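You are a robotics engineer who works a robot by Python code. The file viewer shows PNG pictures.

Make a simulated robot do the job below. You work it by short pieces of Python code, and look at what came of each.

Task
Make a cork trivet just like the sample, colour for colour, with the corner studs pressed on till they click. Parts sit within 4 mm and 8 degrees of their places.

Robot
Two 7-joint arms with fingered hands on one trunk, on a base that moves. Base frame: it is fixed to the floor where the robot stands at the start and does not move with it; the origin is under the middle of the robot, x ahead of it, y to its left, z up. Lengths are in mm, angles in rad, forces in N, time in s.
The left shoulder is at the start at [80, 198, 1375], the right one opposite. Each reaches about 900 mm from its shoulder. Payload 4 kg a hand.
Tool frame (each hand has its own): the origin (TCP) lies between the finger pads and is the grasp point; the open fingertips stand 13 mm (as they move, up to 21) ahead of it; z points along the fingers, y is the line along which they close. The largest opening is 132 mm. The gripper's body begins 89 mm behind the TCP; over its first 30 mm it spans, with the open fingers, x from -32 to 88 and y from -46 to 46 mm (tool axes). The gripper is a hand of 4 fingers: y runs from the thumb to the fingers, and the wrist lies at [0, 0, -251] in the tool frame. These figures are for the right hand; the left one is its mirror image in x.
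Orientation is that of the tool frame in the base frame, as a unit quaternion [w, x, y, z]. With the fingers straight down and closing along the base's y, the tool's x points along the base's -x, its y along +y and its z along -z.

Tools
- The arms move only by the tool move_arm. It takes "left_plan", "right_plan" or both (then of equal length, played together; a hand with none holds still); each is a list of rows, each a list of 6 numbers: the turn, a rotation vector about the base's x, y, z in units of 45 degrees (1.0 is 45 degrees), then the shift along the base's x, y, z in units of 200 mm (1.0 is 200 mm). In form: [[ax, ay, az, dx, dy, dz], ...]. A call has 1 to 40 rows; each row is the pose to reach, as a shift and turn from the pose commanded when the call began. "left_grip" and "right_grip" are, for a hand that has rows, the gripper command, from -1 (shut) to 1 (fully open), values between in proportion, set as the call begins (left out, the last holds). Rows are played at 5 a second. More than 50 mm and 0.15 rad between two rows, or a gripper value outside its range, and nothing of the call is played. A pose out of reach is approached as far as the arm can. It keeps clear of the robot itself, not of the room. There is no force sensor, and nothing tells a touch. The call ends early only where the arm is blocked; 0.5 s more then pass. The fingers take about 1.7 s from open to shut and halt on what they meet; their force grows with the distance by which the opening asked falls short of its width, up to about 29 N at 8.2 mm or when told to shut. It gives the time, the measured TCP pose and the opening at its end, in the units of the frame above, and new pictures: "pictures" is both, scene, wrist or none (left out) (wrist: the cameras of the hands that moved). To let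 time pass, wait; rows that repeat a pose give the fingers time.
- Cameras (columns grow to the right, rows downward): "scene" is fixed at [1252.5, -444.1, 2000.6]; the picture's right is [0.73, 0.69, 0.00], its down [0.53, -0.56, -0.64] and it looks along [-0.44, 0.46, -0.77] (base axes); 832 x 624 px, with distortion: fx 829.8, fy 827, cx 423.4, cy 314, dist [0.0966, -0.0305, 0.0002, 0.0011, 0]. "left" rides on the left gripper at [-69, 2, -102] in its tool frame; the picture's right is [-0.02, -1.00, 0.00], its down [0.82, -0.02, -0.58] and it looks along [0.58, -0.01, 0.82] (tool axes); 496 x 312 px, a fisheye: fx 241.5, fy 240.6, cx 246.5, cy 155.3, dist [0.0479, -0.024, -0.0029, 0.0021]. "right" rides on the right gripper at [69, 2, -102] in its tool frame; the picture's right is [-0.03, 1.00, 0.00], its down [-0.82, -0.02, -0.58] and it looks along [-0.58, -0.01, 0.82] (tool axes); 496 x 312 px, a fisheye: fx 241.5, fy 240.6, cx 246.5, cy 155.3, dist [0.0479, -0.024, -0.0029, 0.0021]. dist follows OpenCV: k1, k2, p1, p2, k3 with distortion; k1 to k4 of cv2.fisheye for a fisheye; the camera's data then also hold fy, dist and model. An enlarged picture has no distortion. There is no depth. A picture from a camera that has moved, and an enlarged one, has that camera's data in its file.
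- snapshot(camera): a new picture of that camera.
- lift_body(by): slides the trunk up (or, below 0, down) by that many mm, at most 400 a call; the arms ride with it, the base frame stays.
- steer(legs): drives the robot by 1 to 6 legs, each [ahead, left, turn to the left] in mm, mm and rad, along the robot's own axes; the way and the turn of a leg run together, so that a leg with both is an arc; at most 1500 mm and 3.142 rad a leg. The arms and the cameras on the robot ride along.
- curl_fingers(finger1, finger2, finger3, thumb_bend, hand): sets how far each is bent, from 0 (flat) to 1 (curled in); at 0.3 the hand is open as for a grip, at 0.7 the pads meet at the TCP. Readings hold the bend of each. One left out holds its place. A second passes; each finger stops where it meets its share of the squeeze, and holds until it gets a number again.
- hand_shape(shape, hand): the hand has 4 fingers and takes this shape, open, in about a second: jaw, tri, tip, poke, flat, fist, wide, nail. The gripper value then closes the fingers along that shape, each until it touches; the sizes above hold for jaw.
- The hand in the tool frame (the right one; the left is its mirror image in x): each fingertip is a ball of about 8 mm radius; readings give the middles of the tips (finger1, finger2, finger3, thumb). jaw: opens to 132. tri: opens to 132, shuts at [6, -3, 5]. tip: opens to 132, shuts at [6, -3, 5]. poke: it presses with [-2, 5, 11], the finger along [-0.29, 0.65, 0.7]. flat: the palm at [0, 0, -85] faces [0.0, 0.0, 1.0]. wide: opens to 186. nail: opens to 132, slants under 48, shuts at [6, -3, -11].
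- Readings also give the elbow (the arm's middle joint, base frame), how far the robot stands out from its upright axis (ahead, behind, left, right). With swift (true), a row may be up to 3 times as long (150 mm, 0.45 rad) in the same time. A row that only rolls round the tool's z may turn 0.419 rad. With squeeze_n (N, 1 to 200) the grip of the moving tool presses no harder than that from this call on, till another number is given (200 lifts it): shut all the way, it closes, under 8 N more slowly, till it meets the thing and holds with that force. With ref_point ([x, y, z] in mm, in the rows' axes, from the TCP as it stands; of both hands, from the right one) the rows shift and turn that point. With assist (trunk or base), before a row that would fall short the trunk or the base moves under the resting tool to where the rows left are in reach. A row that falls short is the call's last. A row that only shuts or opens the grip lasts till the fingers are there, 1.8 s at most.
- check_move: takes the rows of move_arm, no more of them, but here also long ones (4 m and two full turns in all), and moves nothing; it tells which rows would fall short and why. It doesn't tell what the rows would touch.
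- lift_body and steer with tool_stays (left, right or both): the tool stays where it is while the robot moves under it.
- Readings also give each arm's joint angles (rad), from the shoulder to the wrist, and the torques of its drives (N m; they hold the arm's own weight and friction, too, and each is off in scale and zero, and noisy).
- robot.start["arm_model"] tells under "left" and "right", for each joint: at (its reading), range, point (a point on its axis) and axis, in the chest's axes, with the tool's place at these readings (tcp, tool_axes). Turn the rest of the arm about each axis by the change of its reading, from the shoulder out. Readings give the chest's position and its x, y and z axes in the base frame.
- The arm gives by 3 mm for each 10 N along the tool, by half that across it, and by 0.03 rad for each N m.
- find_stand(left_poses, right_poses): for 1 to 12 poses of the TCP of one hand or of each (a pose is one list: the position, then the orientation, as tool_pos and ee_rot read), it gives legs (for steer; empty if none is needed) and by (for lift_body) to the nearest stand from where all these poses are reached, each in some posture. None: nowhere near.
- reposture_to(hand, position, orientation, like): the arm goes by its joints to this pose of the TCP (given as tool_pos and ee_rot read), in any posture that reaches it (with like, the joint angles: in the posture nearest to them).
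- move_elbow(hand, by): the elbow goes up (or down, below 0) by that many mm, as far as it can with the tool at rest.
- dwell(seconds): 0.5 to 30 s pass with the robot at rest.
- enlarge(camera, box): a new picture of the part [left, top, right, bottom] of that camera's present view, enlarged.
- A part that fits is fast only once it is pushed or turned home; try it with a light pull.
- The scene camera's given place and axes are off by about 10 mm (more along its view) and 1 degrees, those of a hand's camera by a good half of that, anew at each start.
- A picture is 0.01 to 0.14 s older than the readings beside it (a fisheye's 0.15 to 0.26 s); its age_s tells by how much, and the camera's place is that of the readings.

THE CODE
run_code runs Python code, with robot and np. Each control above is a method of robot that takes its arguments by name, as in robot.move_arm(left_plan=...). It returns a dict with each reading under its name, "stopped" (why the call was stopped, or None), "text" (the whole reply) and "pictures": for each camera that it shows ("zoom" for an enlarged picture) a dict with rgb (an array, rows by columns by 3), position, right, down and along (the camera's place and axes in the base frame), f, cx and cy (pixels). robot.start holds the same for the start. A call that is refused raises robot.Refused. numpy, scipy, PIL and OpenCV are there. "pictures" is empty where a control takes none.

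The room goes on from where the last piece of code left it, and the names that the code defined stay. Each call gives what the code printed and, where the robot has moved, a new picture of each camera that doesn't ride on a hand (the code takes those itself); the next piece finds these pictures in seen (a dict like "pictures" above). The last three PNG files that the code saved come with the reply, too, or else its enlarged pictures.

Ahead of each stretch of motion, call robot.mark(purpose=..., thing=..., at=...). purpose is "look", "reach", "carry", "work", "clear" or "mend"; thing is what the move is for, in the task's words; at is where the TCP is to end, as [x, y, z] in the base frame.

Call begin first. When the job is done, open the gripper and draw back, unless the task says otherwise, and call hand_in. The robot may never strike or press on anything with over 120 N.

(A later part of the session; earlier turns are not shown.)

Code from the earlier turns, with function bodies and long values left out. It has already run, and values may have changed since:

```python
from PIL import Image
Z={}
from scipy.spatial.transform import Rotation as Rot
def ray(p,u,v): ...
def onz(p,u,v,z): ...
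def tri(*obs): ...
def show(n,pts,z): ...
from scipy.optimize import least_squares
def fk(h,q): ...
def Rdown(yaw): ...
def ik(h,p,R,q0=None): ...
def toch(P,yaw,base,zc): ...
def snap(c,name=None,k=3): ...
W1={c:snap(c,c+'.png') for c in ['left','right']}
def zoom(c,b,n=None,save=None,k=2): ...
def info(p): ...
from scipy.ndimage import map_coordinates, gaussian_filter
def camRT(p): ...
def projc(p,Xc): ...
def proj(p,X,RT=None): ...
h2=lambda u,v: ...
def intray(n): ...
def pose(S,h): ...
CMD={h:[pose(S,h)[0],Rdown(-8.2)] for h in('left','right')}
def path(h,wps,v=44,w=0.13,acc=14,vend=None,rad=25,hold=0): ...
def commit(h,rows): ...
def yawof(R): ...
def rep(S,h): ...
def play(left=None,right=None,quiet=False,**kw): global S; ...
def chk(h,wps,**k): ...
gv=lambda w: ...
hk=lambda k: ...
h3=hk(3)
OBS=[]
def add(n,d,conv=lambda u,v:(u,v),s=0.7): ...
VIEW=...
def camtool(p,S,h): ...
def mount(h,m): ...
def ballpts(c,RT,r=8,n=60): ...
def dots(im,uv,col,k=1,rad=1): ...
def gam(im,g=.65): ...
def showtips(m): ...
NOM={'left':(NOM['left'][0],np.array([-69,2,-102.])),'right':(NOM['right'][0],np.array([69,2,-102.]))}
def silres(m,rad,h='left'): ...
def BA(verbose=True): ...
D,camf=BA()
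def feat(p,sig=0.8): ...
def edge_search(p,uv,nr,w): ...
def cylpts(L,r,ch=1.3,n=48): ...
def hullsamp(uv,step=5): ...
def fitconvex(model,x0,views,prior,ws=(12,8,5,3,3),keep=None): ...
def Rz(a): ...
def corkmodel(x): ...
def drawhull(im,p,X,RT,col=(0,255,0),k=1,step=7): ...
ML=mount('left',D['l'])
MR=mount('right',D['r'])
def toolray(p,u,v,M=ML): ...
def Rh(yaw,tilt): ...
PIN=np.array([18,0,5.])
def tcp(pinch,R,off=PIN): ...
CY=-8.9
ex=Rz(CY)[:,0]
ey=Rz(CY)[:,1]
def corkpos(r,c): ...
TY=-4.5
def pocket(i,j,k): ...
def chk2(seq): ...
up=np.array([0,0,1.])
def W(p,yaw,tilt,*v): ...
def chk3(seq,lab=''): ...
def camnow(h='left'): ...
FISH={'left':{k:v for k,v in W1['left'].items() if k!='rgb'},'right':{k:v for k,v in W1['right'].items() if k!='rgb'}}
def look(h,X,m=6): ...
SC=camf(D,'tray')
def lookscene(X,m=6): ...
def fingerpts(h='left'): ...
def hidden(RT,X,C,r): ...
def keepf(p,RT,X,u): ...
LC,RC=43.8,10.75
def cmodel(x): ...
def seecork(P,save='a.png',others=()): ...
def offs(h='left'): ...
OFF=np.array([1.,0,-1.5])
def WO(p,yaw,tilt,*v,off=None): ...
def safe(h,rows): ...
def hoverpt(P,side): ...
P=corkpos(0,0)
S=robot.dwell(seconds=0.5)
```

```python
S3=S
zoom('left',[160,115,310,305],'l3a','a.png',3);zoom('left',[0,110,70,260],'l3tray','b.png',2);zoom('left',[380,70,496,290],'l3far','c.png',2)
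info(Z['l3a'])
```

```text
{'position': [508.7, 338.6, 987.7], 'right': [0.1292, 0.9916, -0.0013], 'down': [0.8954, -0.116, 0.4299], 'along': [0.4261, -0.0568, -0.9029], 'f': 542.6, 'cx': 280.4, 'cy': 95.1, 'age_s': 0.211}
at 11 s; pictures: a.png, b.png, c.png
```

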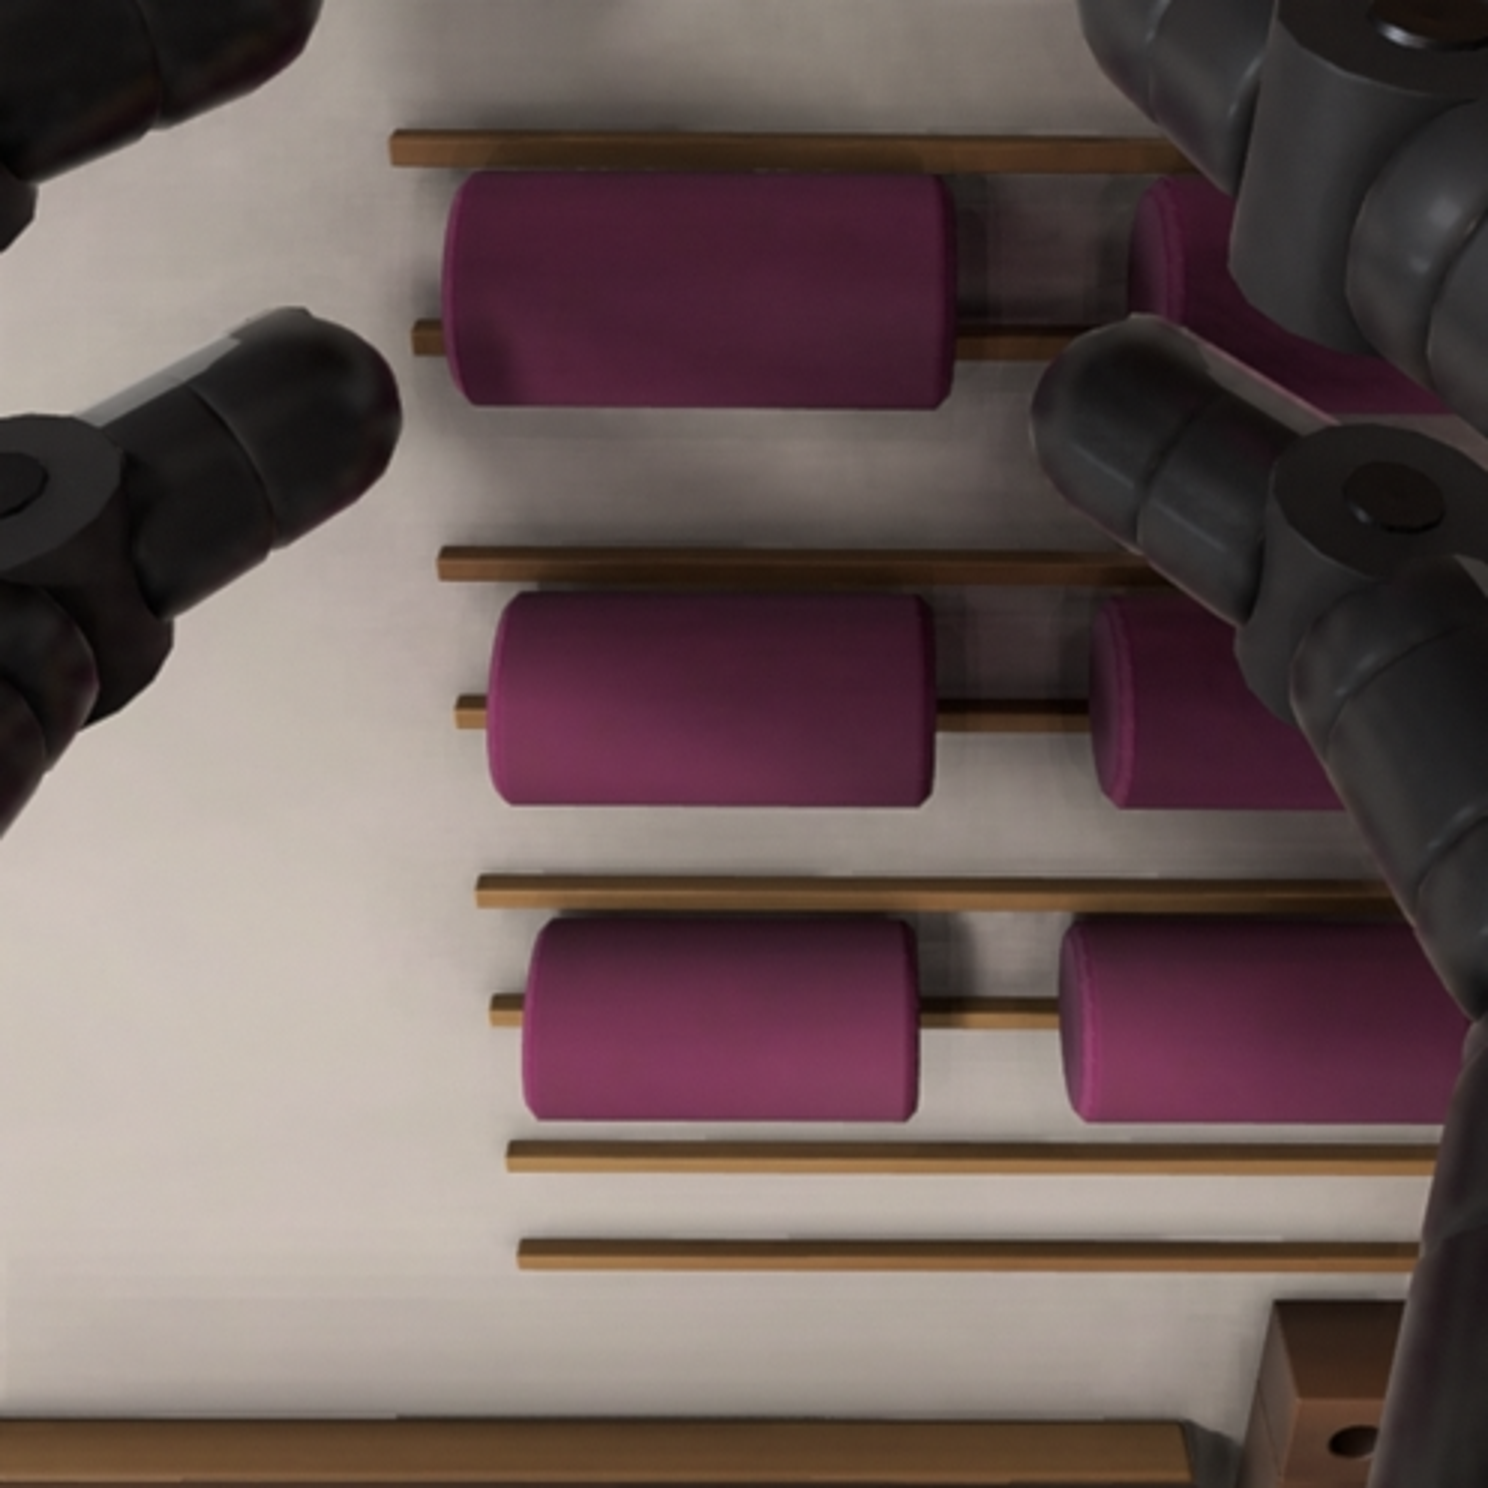

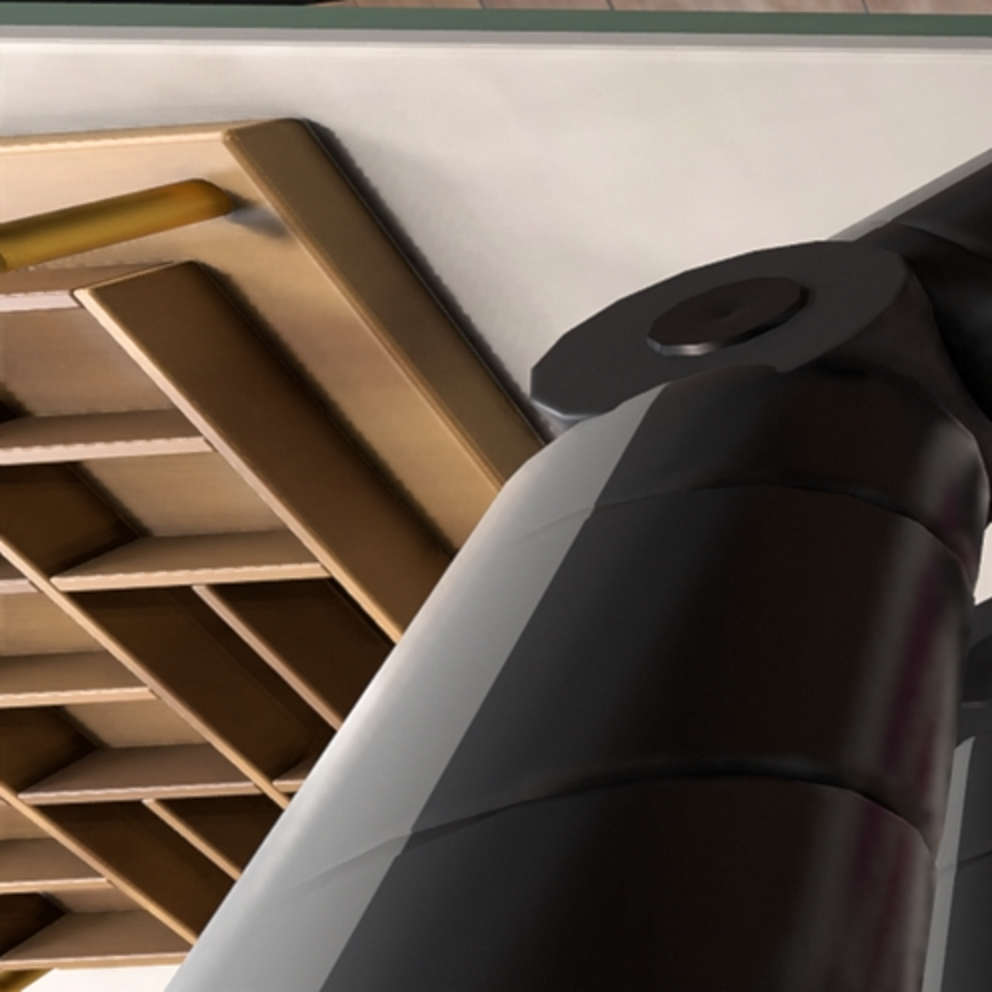

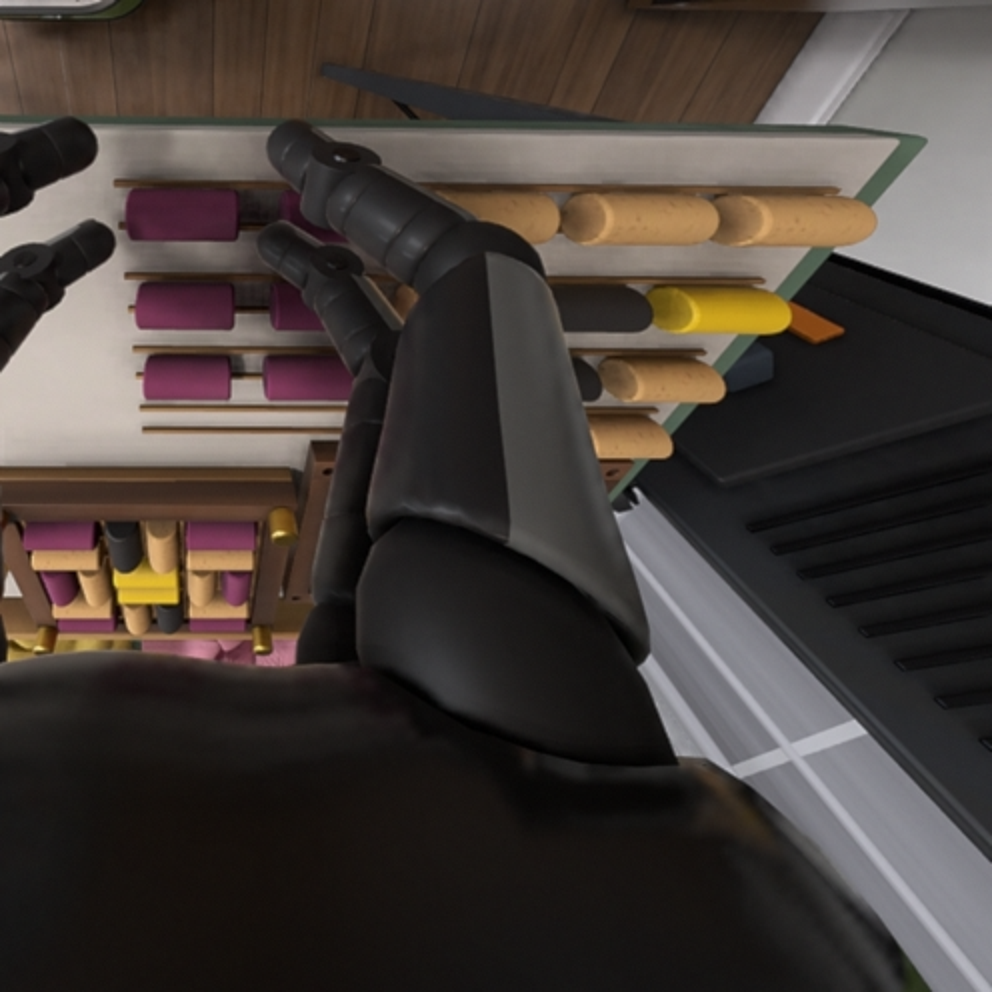

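```python
add('l3a',{'r1':(389,150),'r2':(412,342),'r3':(438,568),'r4':(455,716),'r5':(475,896),'r6':(489,1015),'r7':(506,1163),'r8':(516,1261),'h00':(1355,1442)},h3,1)
add('l3tray',{(-75,75):(84,296),(-25,25):(42,585),(25,25):(280,799),(25,-25):(10,799)},h2,1.5)
add('l3far',{'m01':(283,533),'m11':(262,647),'m10':(43,648)},h2,1)
VIEW.update(l3a='l3',l3tray='l3',l3far='l3')
VS={'r0':(.002,3),'l2':(.01,4)}
def BA(verbose=True):
    views=sorted(set(VIEW.values()));pn=sorted({o[1] for o in OBS if isinstance(o[1],str)})
    P0={}
    for k in pn:
        o=[o for o in OBS if o[1]==k][0];P0[k]=onz(Z[o[0]],o[2],o[3],850)
    def unpack(x):
        d=dict(scene=x[0:6],l=x[6:12],r=x[12:18],tray=x[18:23]);i=23
        for v in views: d[v]=x[i:i+6];i+=6
        d['P']={k:P0[k]+x[i+3*j:i+3*j+3] for j,k in enumerate(pn)};return d
    RT0={n:camRT(Z[n]) for n in {o[0] for o in OBS}}
    def cam(d,n):
        R,t=RT0[n] if n in RT0 else camRT(Z[n]);v=VIEW.get(n)
        m=d['scene'] if v is None else d[v[0]]
        if v is not None:
            Rv=Rot.from_rotvec(d[v][:3]).as_matrix();t=t+d[v][3:];R=Rv@R
        return R@Rot.from_rotvec(m[:3]).as_matrix(),t+R@m[3:]
    def pt(d,k):
        if isinstance(k,str): return d['P'][k]
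        T=d['tray'];c,s_=np.cos(-.07+T[3]),np.sin(-.07+T[3]);return np.array([610,20,860.])+T[:3]+np.array([c*k[0]-s_*k[1],s_*k[0]+c*k[1],0.])*(1+T[4])
    def f(x):
        d=unpack(x);r=[];C={n:cam(d,n) for n in RT0}
        for n,k,u,v,s in OBS: r+=list((proj(Z[n],pt(d,k),C[n])[0]-(u,v))/s)
        r+=list(d['scene']/([.015]*3+[15]*3))+list(d['l']/([.01]*3+[8]*3))+list(d['r']/([.01]*3+[8]*3))
        for v in views: a,b=VS.get(v,(.002,.8));r+=list(d[v]/([a]*3+[b]*3))
        for grp in ['r','s','h','m']:
            z=np.array([d['P'][k][2] for k in pn if k[0]==grp]);r+=list((z-z.mean())/.2)
        r+=list(silres(d['l'],8.3)/.5)+list(silres(d['r'],8.3,'right')/.5)
        return np.array(r)
    n=23+6*len(views)+3*len(pn);xs=np.r_[([.01]*3+[5]*3)*3,5,5,5,.01,.01,([.003]*3+[1]*3)*len(views),[1]*3*len(pn)]
    s=least_squares(f,np.zeros(n),x_scale=xs,loss='soft_l1');d=unpack(s.x)
    sd=np.sqrt(np.diag(np.linalg.inv(s.jac.T@s.jac)))
    for i,k in enumerate(['scene','l','r']): print(k,np.degrees(d[k][:3]).round(2).tolist(),d[k][3:])
    for k in views: print(k,np.degrees(d[k][:3]).round(2).tolist(),d[k][3:])
    d['TC']=pt(d,(0,0));d['TY']=np.degrees(-.07+d['tray'][3])
    print('tray',d['TC'],round(d['TY'],2),'scale',round(1+d['tray'][4],4),sd[18:21],round(sd[22],4))
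    for k in pn: print(k,d['P'][k],end='; ')
    rr=s.fun[:2*len(OBS)].reshape(-1,2);print('\nrms',rr.std(),[(OBS[i][:2],rr[i].round(1).tolist()) for i in np.where(np.abs(rr).max(1)>2.5)[0]],silres(d['l'],8.3).std(),silres(d['r'],8.3,'right').std())
    return d,cam
D,camf=BA();ML=mount('left',D['l']);MR=mount('right',D['r']);SC=camf(D,'tray');print(ML[1],MR[1])
V=[(Z[n],camf(D,n)) for n in['l2a','l1cork','ck','l3a']]
for r,c in[(0,0),(1,0),(2,0)]:
    x,q=fitconvex(corkmodel,np.r_[corkpos(r,c),-8.75,44,11],V,[5,5,3,2,2,1]);print(r,c,np.round(x,2).tolist(),q)
```

```text
scene [0.09, 1.32, 0.42] [-6.8  5.1 -9.1]
l [-0.43, 0.13, 0.85] [ 9.2 -2.  12.7]
r [0.01, 0.24, -0.08] [-1.2 -0.9  5.2]
l1 [0.03, -0.03, 0.04] [ 0.2  0.2 -0.2]
l2 [-0.13, 0.06, -0.19] [0.1 1.6 1.7]
l3 [-0.0, -0.05, -0.04] [-0.5 -0.1  1. ]
r0 [0.03, 0.04, 0.01] [-0.7  1.3  0.6]
r1 [-0.05, -0.07, -0.1] [ 1.  -0.2 -0.2]
r2 [0.0, -0.0, 0.13] [-0.4  0.1 -0.3]
tray [611.3  18.3 851.3] -4.52 scale 1.0177 [0.7 0.6 0.8] 0.0022
h00 [757.9 383.  846.9]; h01 [785.5 556.4 846.9]; h10 [930.5 355.8 846.8]; h11 [958.2 528.9 846.9]; m00 [753.6 178.3 867.5]; m01 [780.8 351.3 867.5]; m10 [926.3 150.6 867.5]; m11 [952.9 323.8 867.5]; r1 [561.2 299.  835.2]; r2 [580.9 295.9 835.2]; r3 [607.5 291.7 835.2]; r4 [627.2 288.6 835.2]; r5 [653.8 284.3 835.2]; r6 [673.6 281.2 835.2]; r7 [700.4 277.1 835.2]; r8 [720.1 273.9 835.2]; s1 [ 497.8 -229.5  844.4]; s2 [ 586.1 -147.9  844.4]; s3 [ 654.6 -183.4  844.4]; s4 [867.9 121.5 844.4]; 
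rms 0.710094091139005 [(('l1tray', 's1'), [-0.1, 2.7]), (('rtray', (-75, -75)), [0.5, 2.7]), (('tray', (25, -25)), [-1.9, -2.7]), (('l3tray', (25, 25)), [-4.7, -4.5])] 0.1864073475188639 0.2638720184109671
[-63.5  -7.3 -90.5] [ 66.7   0.7 -97.3]
0 0 [575.62, 326.72, 843.42, -8.95, 43.71, 10.7] (0.24, 0.96, 354)
1 0 [621.99, 319.39, 843.42, -8.89, 43.66, 10.71] (0.25, 0.96, 339)
2 0 [668.34, 312.08, 843.39, -8.94, 43.65, 10.73] (0.25, 0.96, 337)
at 11 s; pictures: none, as the robot has not moved
```

```python
LC,RC=43.7,10.72;TC=D['TC'].copy();TY=D['TY'];PITCH=50.88
def corkpos(r,c): return np.array([575.6,326.7,843.4])+ex*46.93*r+ey*62*c
ZERO=[[0.]*6]
def descend(x,side,tilt,h=6.5,w=49):
    o=offs();c=x[:3]
    yb=side*(27.7-(w/2+8)) if side else 0.
    wp=[WO(c+ey*(yb+side*.6*10)+up*(h+10),CY-180,tilt,14,off=o),WO(c+ey*yb+up*h,CY-180,tilt,7,off=o)]
    play(path('left',wp,rad=3,acc=8),quiet=True)
def pinch(): return CMD['left'][0]+CMD['left'][1]@PIN
X=seecork(corkpos(0,0))[0]
robot.mark(purpose='reach',thing='purple cork',at=tcp(X[:3]+6.5*up,Rh(CY-180,10)).tolist())
descend(X,1,10);rep(S,'left')
play(ZERO,left_grip=gv(40))
robot.mark(purpose='carry',thing='purple cork',at=(CMD['left'][0]+30*up).tolist())
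play(path('left',[(CMD['left'][0]+up*35-ey*4,CMD['left'][1],20)],hold=3))
def seeheld(save='b.png',init=(18,0,11.5)):
    p,R=pose(S,'left');m=lambda x:cylpts(LC,RC)@Rot.from_euler('xz',x[3:5],degrees=True).as_matrix().T+x[:3]
    v=look('left',m(np.r_[init,0,0])@R.T+p,12)
    mw=lambda x:m(x)@R.T+p
    x,q=fitconvex(mw,np.r_[init,0,0],[v],[3,3,2,2,3],ws=(20,12,8,5,3,3),keep=keepf);im=v[0]['rgb'].copy();drawhull(im,v[0],mw(x),v[1]);Image.fromarray(im).save(save);print(' held',x,q);return x,q
H=seeheld('a.png');snap('left','b.png',2);lookscene(np.array([corkpos(0,0)-ey*50+up*70,corkpos(1,1)+ey*30]),15)
```

```text
cork [575.9 325.5 843.   -8.9] d [ 0.3 -1.2 -0.4] (0.25, 0.96, 215)
left t 12.1 pos [557.4 323.6 856.6] err [-2.7 -1.3  0. ] roterr [-0.21, -0.08, 0.05] w 48.8 stopped None 
  tips [[-18.4, 32.4, 5.5], [18.5, 31.7, 5.2], [18.1, -33.0, 5.3], [-18.2, -32.1, 4.5]] bend [0.55, 0.55, 0.55, 0.55] q [0.429, -0.543, 0.838, 1.48, 0.915, -2.505, -1.044] chest z 1373.3
left t 13.4 pos [557.4 323.7 856.8] err [-2.7 -1.2  0.2] roterr [-0.21, -0.08, 0.05] w 39.7 stopped None 
  tips [[-17.8, 27.1, 4.9], [18.2, 29.3, 6.2], [17.5, -28.6, 6.0], [-18.1, -27.3, 4.8]] bend [0.58, 0.57, 0.57, 0.58] q [0.429, -0.543, 0.838, 1.48, 0.916, -2.505, -1.044] chest z 1373.3
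left t 14.8 pos [559.4 319.3 893. ] err [-0.1 -1.6  1.4] roterr [-0.21, -0.08, 0.05] w 40.8 stopped None 
  tips [[-17.9, 28.3, 4.9], [18.4, 29.2, 5.0], [17.7, -28.2, 5.2], [-18.1, -27.3, 4.8]] bend [0.58, 0.57, 0.58, 0.58] q [0.417, -0.628, 1.019, 1.447, 1.037, -2.653, -0.915] chest z 1373.3
 held [19.7  0.1 11.3  0.1 -0.5] (0.24, 0.92, 191)
at 15 s; pictures: scene, a.png, b.png
```

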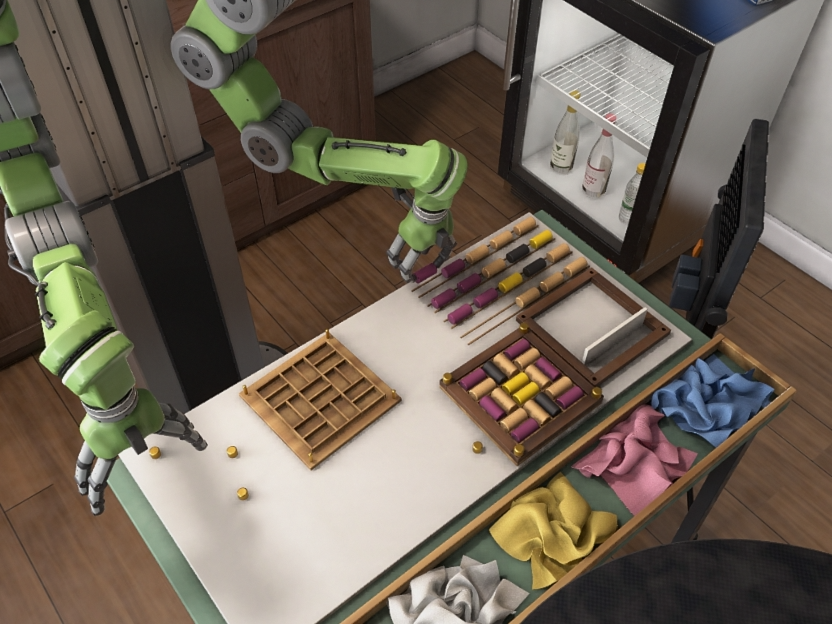

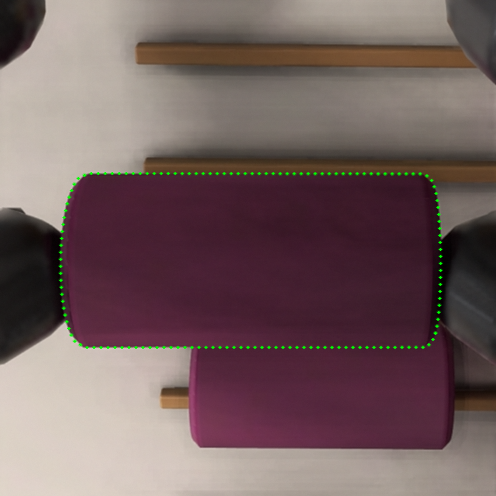

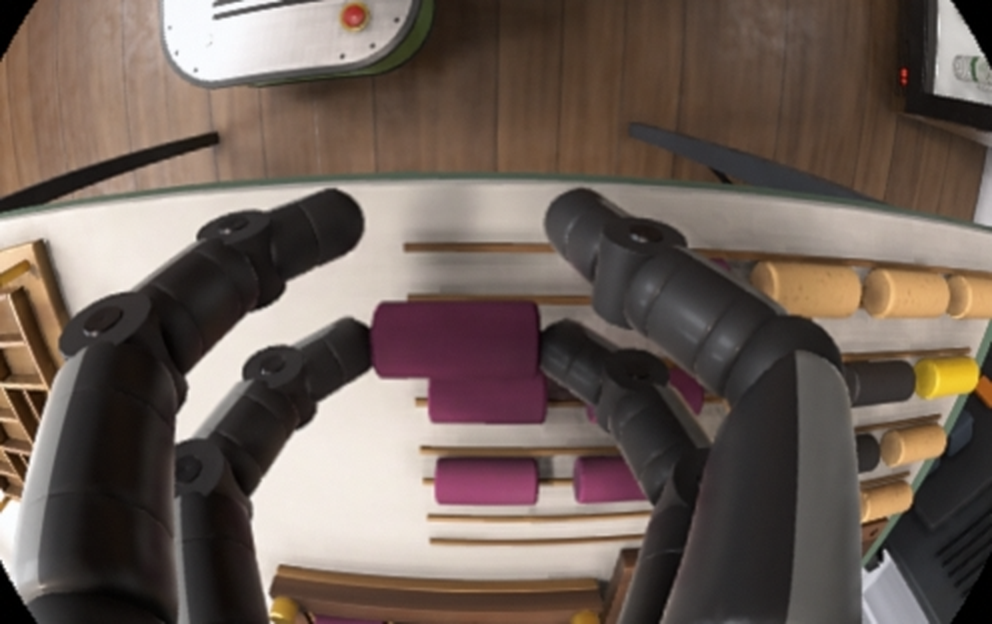

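```python
PLACED={}
def wallsegs():
    s=[];p=PITCH
    for a in(-1.5,-.5,.5,1.5):
        for b in np.arange(-1.5,1.5,.5):
            s.append(((a*p,b*p),(a*p,(b+.5)*p)));s.append(((b*p,a*p),((b+.5)*p,a*p)))
    for i in range(3):
        for j in range(3):
            X,Y=(i-1)*p,(j-1)*p
            for b in(-.5,0):
                s.append(((X,Y+b*p),(X,Y+(b+.5)*p)) if (i+j)%2==0 else ((X+b*p,Y),(X+(b+.5)*p,Y)))
    return np.array(s)
def occluders(held=None):
    C,r=fingerpts();C=list(C);r=list(r);p,R=pose(S,'left')
    if held is not None:
        for t in np.linspace(-17,17,9): C.append(p+R@(held[:3]+[0,t,0]));r.append(12.5)
    for k in PLACED:
        P,aly=pocket(*k);d=Rz(TY)[:,1 if aly else 0]
        for t in np.linspace(-16,16,9): C.append(P+d*t);r.append(11.3)
    return np.array(C),np.array(r)
def traypose(x): return Rot.from_rotvec([x[4],x[5],0]).as_matrix()@Rz(TY+x[3]),TC+x[:3]
def fittray(v,occ,th=2.6,save=None,wins=(4,2,1.2),x0=None):
    p,RT=v;I=gaussian_filter(np.log(p['rgb'].astype(float).sum(2)+30),.6);x=np.zeros(6) if x0 is None else x0.copy()
    for w in wins:
        R,c=traypose(x);ds=np.arange(-w,w+.01,.1);M=[]
        for a,b in wallsegs():
            a=np.r_[a,0];b=np.r_[b,0];n=np.cross([0,0,1],b-a);n/=np.linalg.norm(n)
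            q=a+(b-a)*np.linspace(.16,.84,12)[:,None];Xw=q@R.T+c;uv=proj(p,Xw,RT)
            d=Xw-RT[1];L=np.linalg.norm(d,axis=1);dd=d/L[:,None];cc=occ[0]-RT[1];t=dd@cc.T
            hid=(((cc*cc).sum(1)[None]-t*t<occ[1][None]**2)&(t<L[:,None]+3)).any(1)
            ok=(uv.min(1)>8)&(uv[:,0]<I.shape[1]-8)&(uv[:,1]<I.shape[0]-8)&~hid
            if ok.sum()<5: continue
            q=q[ok];os_=np.arange(-w-3,w+3.01,.1)
            u=proj(p,((q[:,None]+os_[None,:,None]*n).reshape(-1,3))@R.T+c,RT)
            pr=map_coordinates(I,[u[:,1],u[:,0]],order=1,mode='nearest').reshape(len(q),-1).mean(0);g=lambda s:np.interp(s,os_,pr);e=.45
            s1=g(ds-th/2+e)-g(ds-th/2-e);s2=g(ds+th/2-e)-g(ds+th/2+e);sc=np.sqrt(np.maximum(s1,0)+.01)+np.sqrt(np.maximum(s2,0)+.01);i=sc.argmax()
            if sc[i]<.55 or i in(0,len(ds)-1): continue
            m=q.mean(0);o=(m+ds[i]*n)@R.T+c;M.append((m,n,o))
        m,n,o=[np.array(z) for z in zip(*M)];d=o-RT[1]
        def f(x):
            R,c=traypose(x);nz=R[:,2];t=((c-RT[1])@nz)/(d@nz);q=(RT[1]+d*t[:,None]-c)@R
            return np.r_[((q-m)*n).sum(1)/.2,x/[4,4,3,1,.005,.005]]
        s=least_squares(f,x,loss='cauchy',f_scale=1.5,x_scale=[1,1,1,.3,.003,.003]);x=s.x
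    r=s.fun[:-6]*.2;q=(round(float(np.median(np.abs(r))),2),round(float((np.abs(r)<.4).mean()),2),len(r))
    if save is not None:
        R,c=traypose(x)
        for a,b in wallsegs(): dots(save,proj(p,np.c_[a+(b-a)*np.linspace(0,1,6)[:,None],np.zeros(6)]@R.T+c,RT),(0,255,255),1,.8)
    return x,q
def pocketloc(i,j,k):
    aly=(i+j)%2==0;return np.array([(i-1)*PITCH+(k*PITCH/4 if aly else 0),(j-1)*PITCH+(0 if aly else k*PITCH/4),-11+RC])
def placeyaw(key,alt=-270): return TY+(-180 if (key[0]+key[1])%2==0 else alt)
def WC(c,yaw,tilt,held,*v,off=None): R=Rh(yaw,tilt);return (np.array(c)-R@held[:3]+(OFF if off is None else off),R,*v)
def seetray(key,held,save='a.png',half=62):
    P,_=pocket(*key);Xs=np.array([[a,b,0] for a in(-1,1) for b in(-1,1)])*half+pocketloc(*key)*[1,1,0];Xs=np.clip(Xs,-82,82)
    v=look('left',Xs@Rz(TY).T+TC,3);im=v[0]['rgb'].copy();x,q=fittray(v,occluders(held),save=im);Image.fromarray(im).resize((744,744),Image.BICUBIC).save(save)
    print(' tray d',x[:4],np.degrees(x[4:]).round(2).tolist(),q);return x,q
OFF=np.array([1.5,1,-1.])
key=(1,0,-1);P,_=pocket(*key);yw=placeyaw(key);h=H[0]
wp=[WC((625,190,897),(CY-180+yw)/2,6,h),WC(P+up*42,yw,18,h),WC(P+up*27,yw,20,h,15)]
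robot.mark(purpose='carry',thing='purple cork',at=WC(P+3*up,yw,20,h)[0].tolist())
play(safe('left',path('left',wp,hold=3)))
H=seeheld('b.png',h[:3]);T=seetray(key,H[0])
```

```text
left t 19.2 pos [608.  -31.6 894.8] err [-1.  -2.1  0.5] roterr [0.06, 0.0, -0.17] w 40.4 stopped None 
  tips [[-17.9, 28.3, 4.9], [17.8, 27.9, 4.6], [17.7, -28.2, 5.2], [-18.1, -27.3, 4.8]] bend [0.58, 0.58, 0.58, 0.58] q [-0.735, 0.009, 0.799, 0.92, 0.794, -2.59, -1.363] chest z 1377.5
 held [19.8  0.1 11.4  0.7 -0. ] (0.25, 0.9, 198)
 tray d [ 1.5 -0.1 -0.9 -0. ] [0.02, -0.15] (0.08, 1.0, 20)
at 19 s; pictures: scene, b.png, a.png
```

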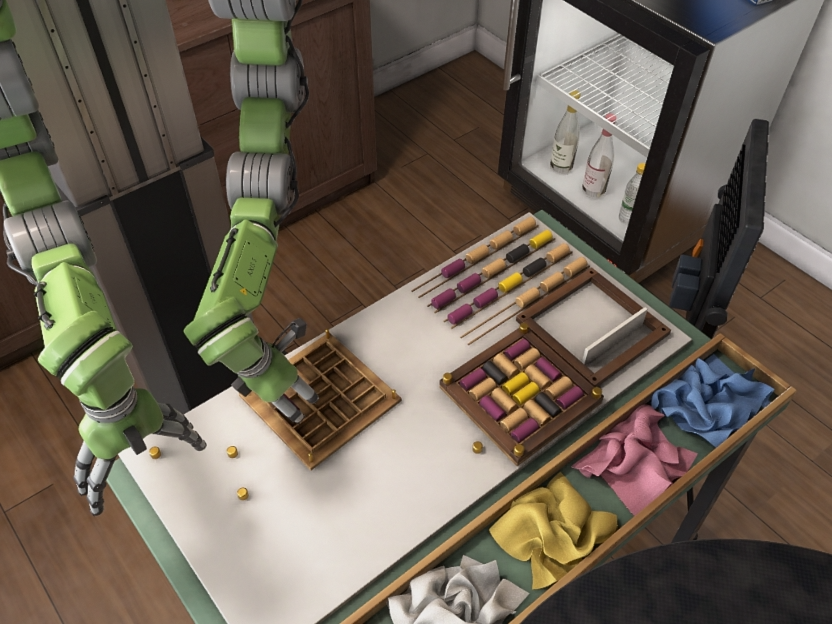

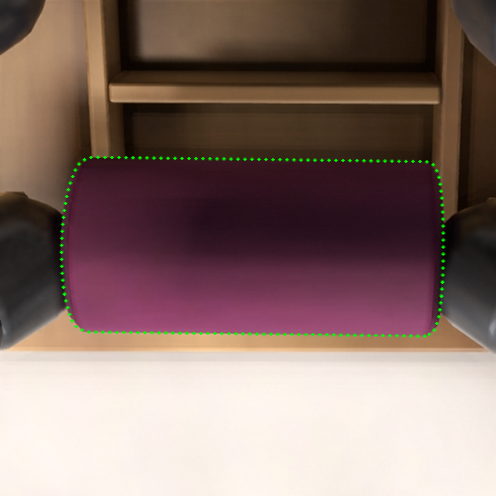

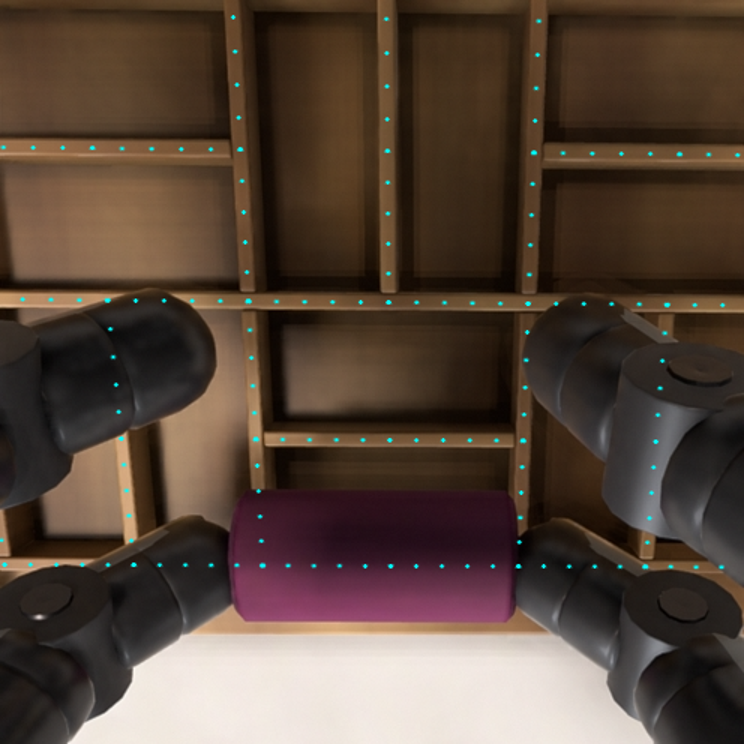

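```python
def lower(key,held,T,gap=3.0,tilt=20):
    R,c=traypose(T);P=c+R@pocketloc(*key);o=offs()
    yw=placeyaw(key)+T[3]-(yawof(pose(S,'left')[1])-yawof(CMD['left'][1])+180)%360+180+held[4]
    wp=[WC(P+up*19,yw,tilt,held,12,off=o),WC(P+up*gap,yw,tilt,held,7,off=o)]
    play(path('left',wp,rad=3,acc=8),quiet=True);p,Rr=pose(S,'left');print(' lowered: cork vs pocket',p+Rr@held[:3]-P,'yaw',round(yw,1),'t',S['time'])
def tocork(rc,side,tilt,name,w=49,rise=34):
    """let go, rise, and go above the next cork"""
    P=corkpos(*rc);p0,R0=CMD['left'];y0=yawof(R0);y0=y0-360 if y0>0 else y0
    hp=hoverpt(P,side);xv=max(625,(pinch()[0]+hp[0])/2)
    wp=[(p0+up*rise,R0,22),WO((xv,(pinch()[1]+hp[1])/2,897),(y0+CY-180)/2,7),WO(hp+up*16-ey*6,CY-180,tilt),WO(hp,CY-180,tilt,14)]
    rows=safe('left',ZERO+path('left',wp,hold=3,rad=30))
    robot.mark(purpose='reach',thing=name,at=tcp(P+6.5*up,Rh(CY-180,tilt)).tolist())
    play(rows,left_grip=gv(w),quiet=True);print(' hover t',S['time'],'err',-offs())
def release(w=49,rise=30):
    p0,R0=CMD['left'];robot.mark(purpose='clear',thing='cork',at=(p0+up*rise).tolist())
    play(ZERO+path('left',[(p0+up*rise,R0,22)]),left_grip=gv(w),quiet=True)
def showtray(save='c.png'):
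    v=lookscene(np.array([[a,b,z] for a in(-100,100) for b in(-100,100) for z in(-15,20)])@Rz(TY).T+TC,2);Image.fromarray(v[0]['rgb']).save(save);return v
lower(key,H[0],T[0]);PLACED[key]='P'
tocork((0,1),1,10,'purple cork')
X=seecork(corkpos(0,1))[0];showtray()
```

```text
lowered: cork vs pocket [-0.4  0.4  3.4] yaw -274.4 t 20.4
 hover t 25.4 err [-1.5 -0.9  2.4]
 cork [584.9 387.2 842.3  -8.9] d [-0.2 -0.7 -1.1] (0.25, 0.96, 215)
at 25 s; pictures: scene, a.png, c.png
```

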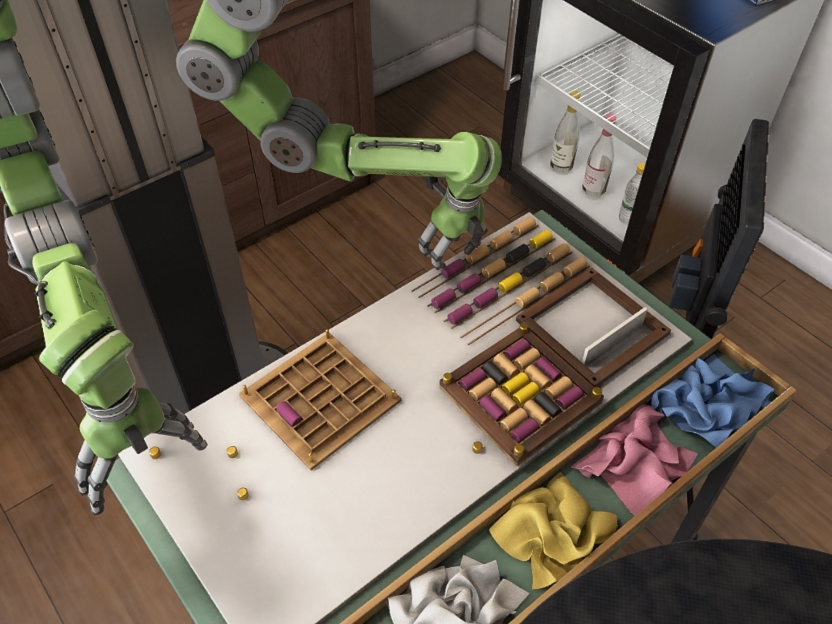

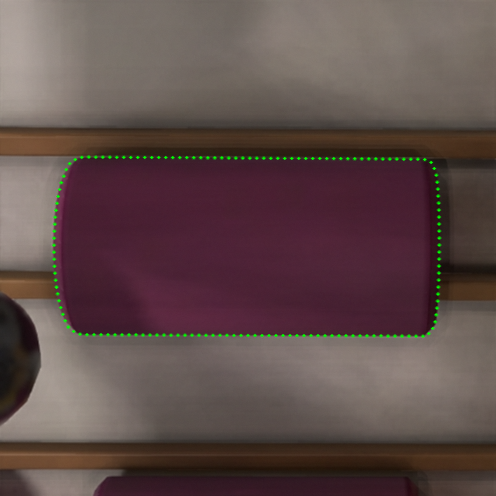

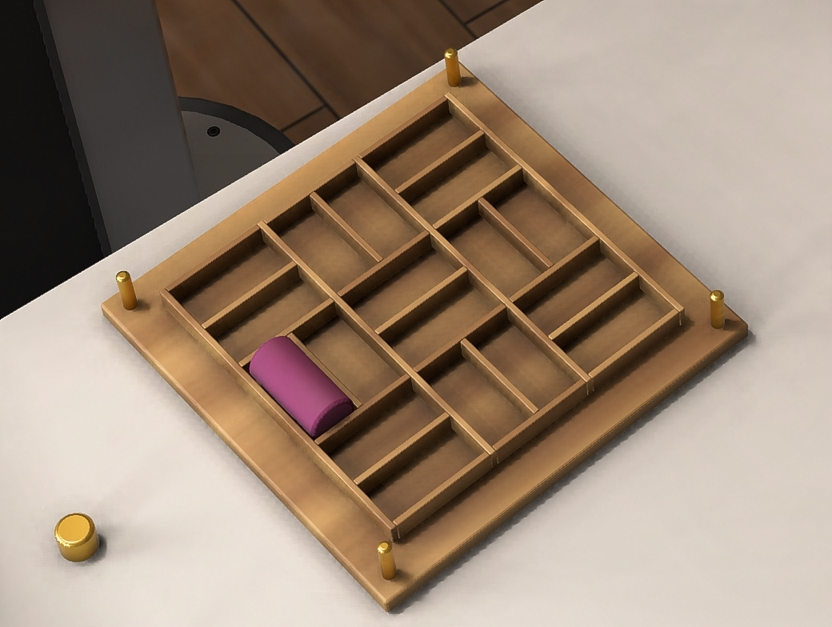

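```python
NAME=dict(P='purple cork',N='natural cork',K='black cork',Y='yellow cork')
SEQ=[((0,0),1,10,'P',(1,0,-1)),((0,1),1,10,'P',(1,2,1)),((0,2),1,10,'N',(1,0,1)),((0,3),1,10,'N',(1,2,-1)),
((0,4),0,10,'N',(2,0,-1)),((1,0),1,10,'P',(2,0,1)),((1,1),1,10,'P',(2,2,1)),((1,2),1,10,'N',(2,2,-1)),((2,0),1,10,'P',(0,0,-1)),((2,1),1,10,'P',(0,2,-1)),((3,2),1,18,'N',(0,0,1)),((3,3),1,18,'N',(0,2,1)),
((1,3),1,10,'K',(0,1,-1)),((2,4),-1,18,'N',(0,1,1)),((3,4),0,10,'N',(2,1,-1)),((2,3),-1,10,'K',(2,1,1)),((1,4),0,10,'Y',(1,1,-1)),((2,2),0,10,'Y',(1,1,1))]
def heldguess(tilt): t=np.radians(tilt);return np.array([18+6.4*np.sin(t),0,5+6.4*np.cos(t),0,0])
def carry(n,hov=27,tp=20):
    rc,side,tilt,col,key=SEQ[n];h=heldguess(tilt);P,_=pocket(*key);yw=placeyaw(key);p0,R0=CMD['left'];pc=pinch()
    last=None
    for bow,tv in((625,7),(650,6),(680,4)):
        wp=[(p0+up*36-ey*side*4,R0,22),WC((max(bow,min(670,(pc[0]+P[0])/2)),(pc[1]+P[1])/2,893),(CY-180+yw)/2,tv,h),WC(P+up*(hov+15),yw,tp-2,h),WC(P+up*hov,yw,tp,h,15)]
        try: rows=safe('left',ZERO+path('left',wp,hold=3,rad=30));break
        except RuntimeError as e: last=e
    else: raise last
    robot.mark(purpose='carry',thing=NAME[col],at=WC(P+3*up,yw,tp,h)[0].tolist())
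    play(rows,left_grip=gv(40),quiet=True);print(' over tray t',S['time'],'err',-offs(),'w',S['left_width'])
    return h
def checktray(save='c.png'):
    v=lookscene(np.array([[a,b,z] for a in(-100,100) for b in(-100,100) for z in(-15,20)])@Rz(TY).T+TC,2);Image.fromarray(v[0]['rgb']).save(save);return v
def cycle(n):
    global X,H,T
    rc,side,tilt,col,key=SEQ[n];print('cork',n+1,col,rc,'->',key)
    descend(X,side,tilt,w=49 if side else 52);h=carry(n)
    H=seeheld('b.png',h[:3]);T=seetray(key,H[0])
    assert H[1][1]>.7 and abs(H[0][1])<1.5 and np.abs(H[0][:3]-h[:3]).max()<2.5,'held cork odd'
    assert T[1][1]>.75 and T[1][2]>=8 and np.abs(T[0][:3]).max()<3.5,'tray fit odd'
    lower(key,H[0],T[0]);PLACED[key]=col
    nxt(n+1)
def nxt(n):
    global X
    rc,side,tilt,col,key=SEQ[n];tocork(rc,side,tilt,NAME[col],w=49 if side else 52);X=seecork(corkpos(*rc),'b.png')[0]
    assert np.abs(X[:3]-corkpos(*rc)).max()<3.5,'cork fit odd'
OFF=np.array([1.,1.3,-2.])
cycle(1);checktray()
```

```text
cork 2 P (0, 1) -> (1, 2, 1)
 over tray t 31.0 err [-3.1 -1.5  0. ] w 39.8
 held [18.6  0.1 10.4  0.8  0.5] (0.25, 0.91, 200)
 tray d [ 0.1  0.1 -1.9  0. ] [0.02, -0.04] (0.08, 1.0, 30)
 lowered: cork vs pocket [ 2.3 -1.6  5.7] yaw -274.1 t 32.5
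 hover t 36.8 err [-2.3 -0.9  1. ]
 cork [594.5 450.5 842.5  -8.9] d [-0.2  1.3 -0.9] (0.26, 0.96, 215)
at 37 s; pictures: scene, a.png, b.png, c.png
```

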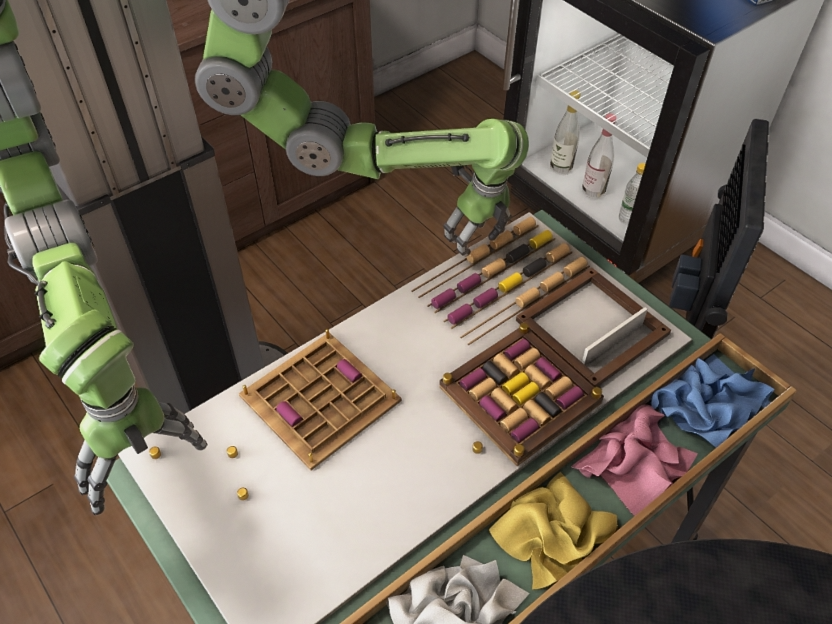

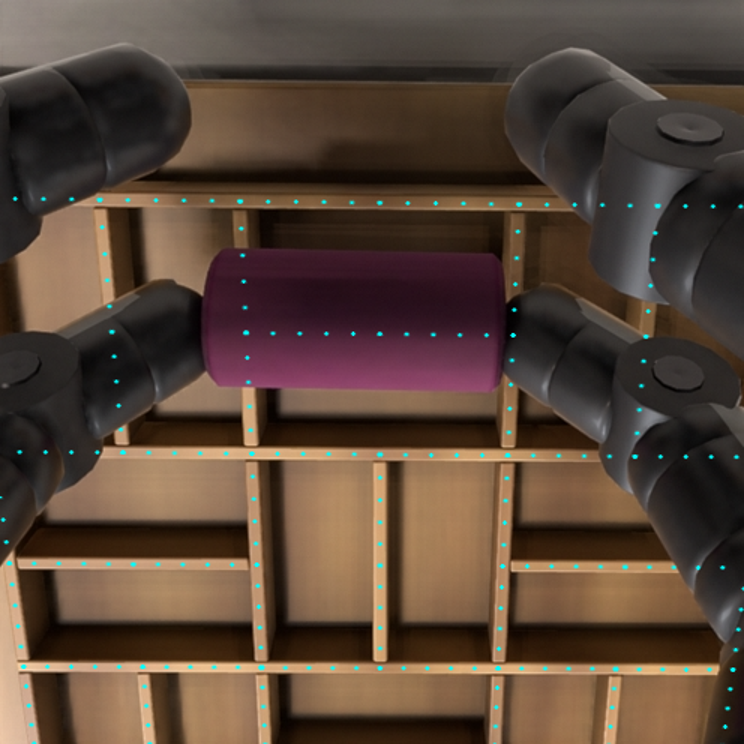

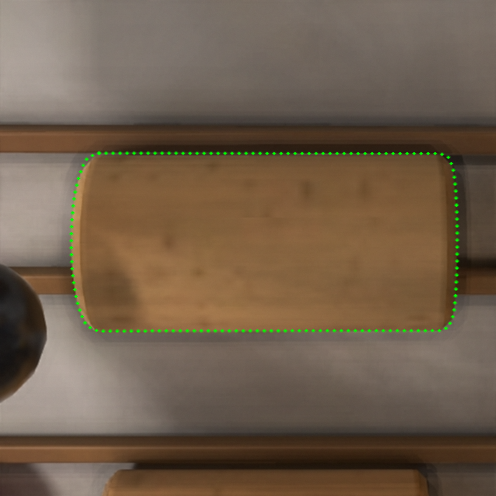

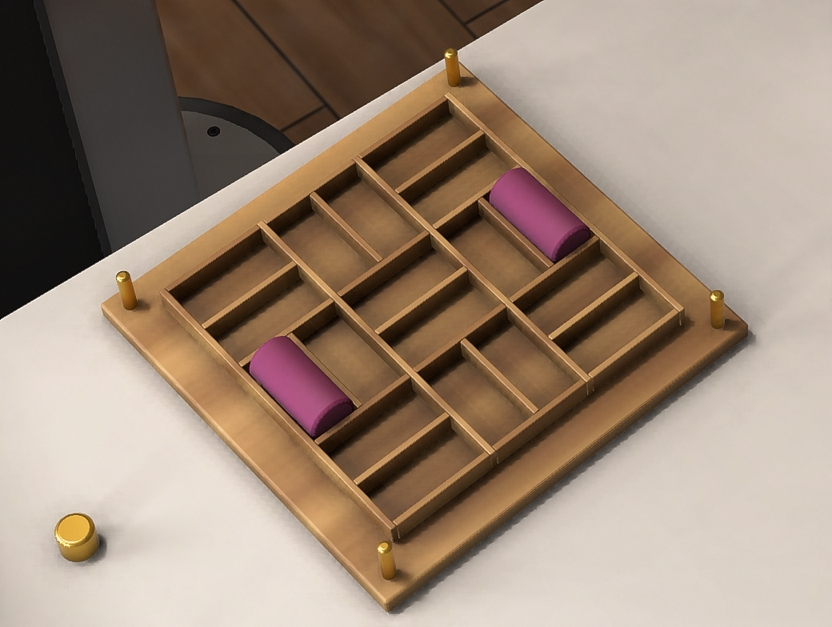

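```python
def seated(keys=None,save='c.png'):
    v=lookscene(np.array([[a,b,z] for a in(-100,100) for b in(-100,100) for z in(-15,20)])@Rz(TY).T+TC,2);im=v[0]['rgb'].copy()
    C=[];r=[]
    for k in PLACED:
        P,aly=pocket(*k);d=Rz(TY)[:,1 if aly else 0]
        for t in np.linspace(-16,16,9): C.append(P+d*t);r.append(11.3)
    for k in (keys or PLACED):
        aly=(k[0]+k[1])%2==0;B=Rz(TY+(0 if aly else 90));c0=TC+Rz(TY)@pocketloc(*k)+SOFF
        m=lambda x:(cylpts(LC,RC)@Rot.from_euler('xz',x[3:5],degrees=True).as_matrix().T+x[:3])@B.T+c0
        own=np.repeat([kk==k for kk in PLACED],9);Co,ro=np.array(C)[~own],np.array(r)[~own]
        def kp(p,RT,X,u):
            ok=X[:,2]>TC[2]+.5
            if len(Co):
                d=X-RT[1];L=np.linalg.norm(d,axis=1);d=d/L[:,None];c=Co-RT[1];t=d@c.T
                ok&=~(((c*c).sum(1)[None]-t*t<ro[None]**2)&(t<L[:,None])).any(1)
            return ok
        x,q=fitconvex(m,np.zeros(5),[v],[.3,3,2,3,1],ws=(7,5,3,3),keep=kp);print(' seat',k,PLACED[k],'along %.1f up %.1f pitch %.1f'%(x[1],x[2],x[3]),q);drawhull(im,v[0],m(x),v[1],step=9)
    Image.fromarray(im).save(save)
v=checktray();x,q=fittray(v,occluders());print(x,q)
SOFF=x[:3].copy();seated()
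```

```text
[ 0.3 -0.6  2.  -0.   0.  -0. ] (0.01, 0.98, 64)
 seat (1, 0, -1) P along -1.3 up 1.5 pitch -0.3 (0.02, 1.0, 33)
 seat (1, 2, 1) P along -0.8 up 0.4 pitch -0.3 (0.01, 0.97, 31)
at 37 s; pictures: c.png
```

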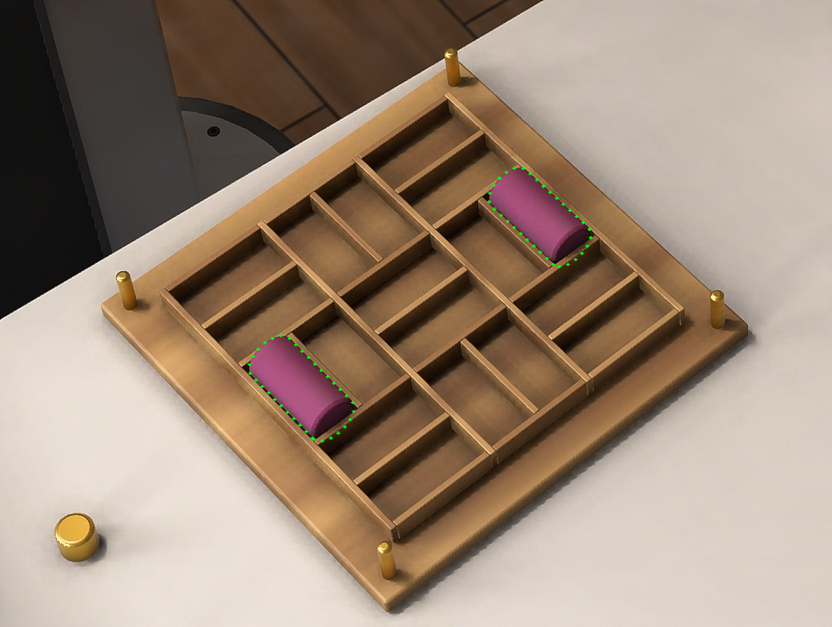

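```python
cycle(2);cycle(3);checktray()
```

```text
cork 3 N (0, 2) -> (1, 0, 1)
 over tray t 43.1 err [-2.7 -2.4  0.8] w 40.2
 held [19.   0.1 11.1  0.7 -0.5] (0.25, 0.92, 200)
 tray d [ 0.1 -0.7  0.6  0.1] [-0.03, -0.06] (0.03, 1.0, 24)
 lowered: cork vs pocket [0.5 1.5 3.2] yaw -274.9 t 44.3
 hover t 49.3 err [-0.8 -2.1  1.5]
 cork [604.  510.9 843.2  -8.9] d [-0.4  0.5 -0.2] (0.5, 0.93, 215)
cork 4 N (0, 3) -> (1, 2, -1)
 over tray t 55.6 err [-3.2 -0.5  1.1] w 40.0
 held [18.8  0.  12.9  0.4  0.3] (0.25, 0.93, 189)
 tray d [-0.1  1.5 -0.2 -0.1] [-0.01, -0.13] (0.06, 0.91, 23)
 lowered: cork vs pocket [ 1.2 -1.4  4.9] yaw -274.0 t 56.9
 hover t 62.0 err [-0.7 -2.3 -0.2]
 cork [613.6 571.1 842.6  -8.9] d [-0.3 -0.6 -0.8] (0.25, 0.95, 216)
at 62 s; pictures: scene, a.png, b.png, c.png
```

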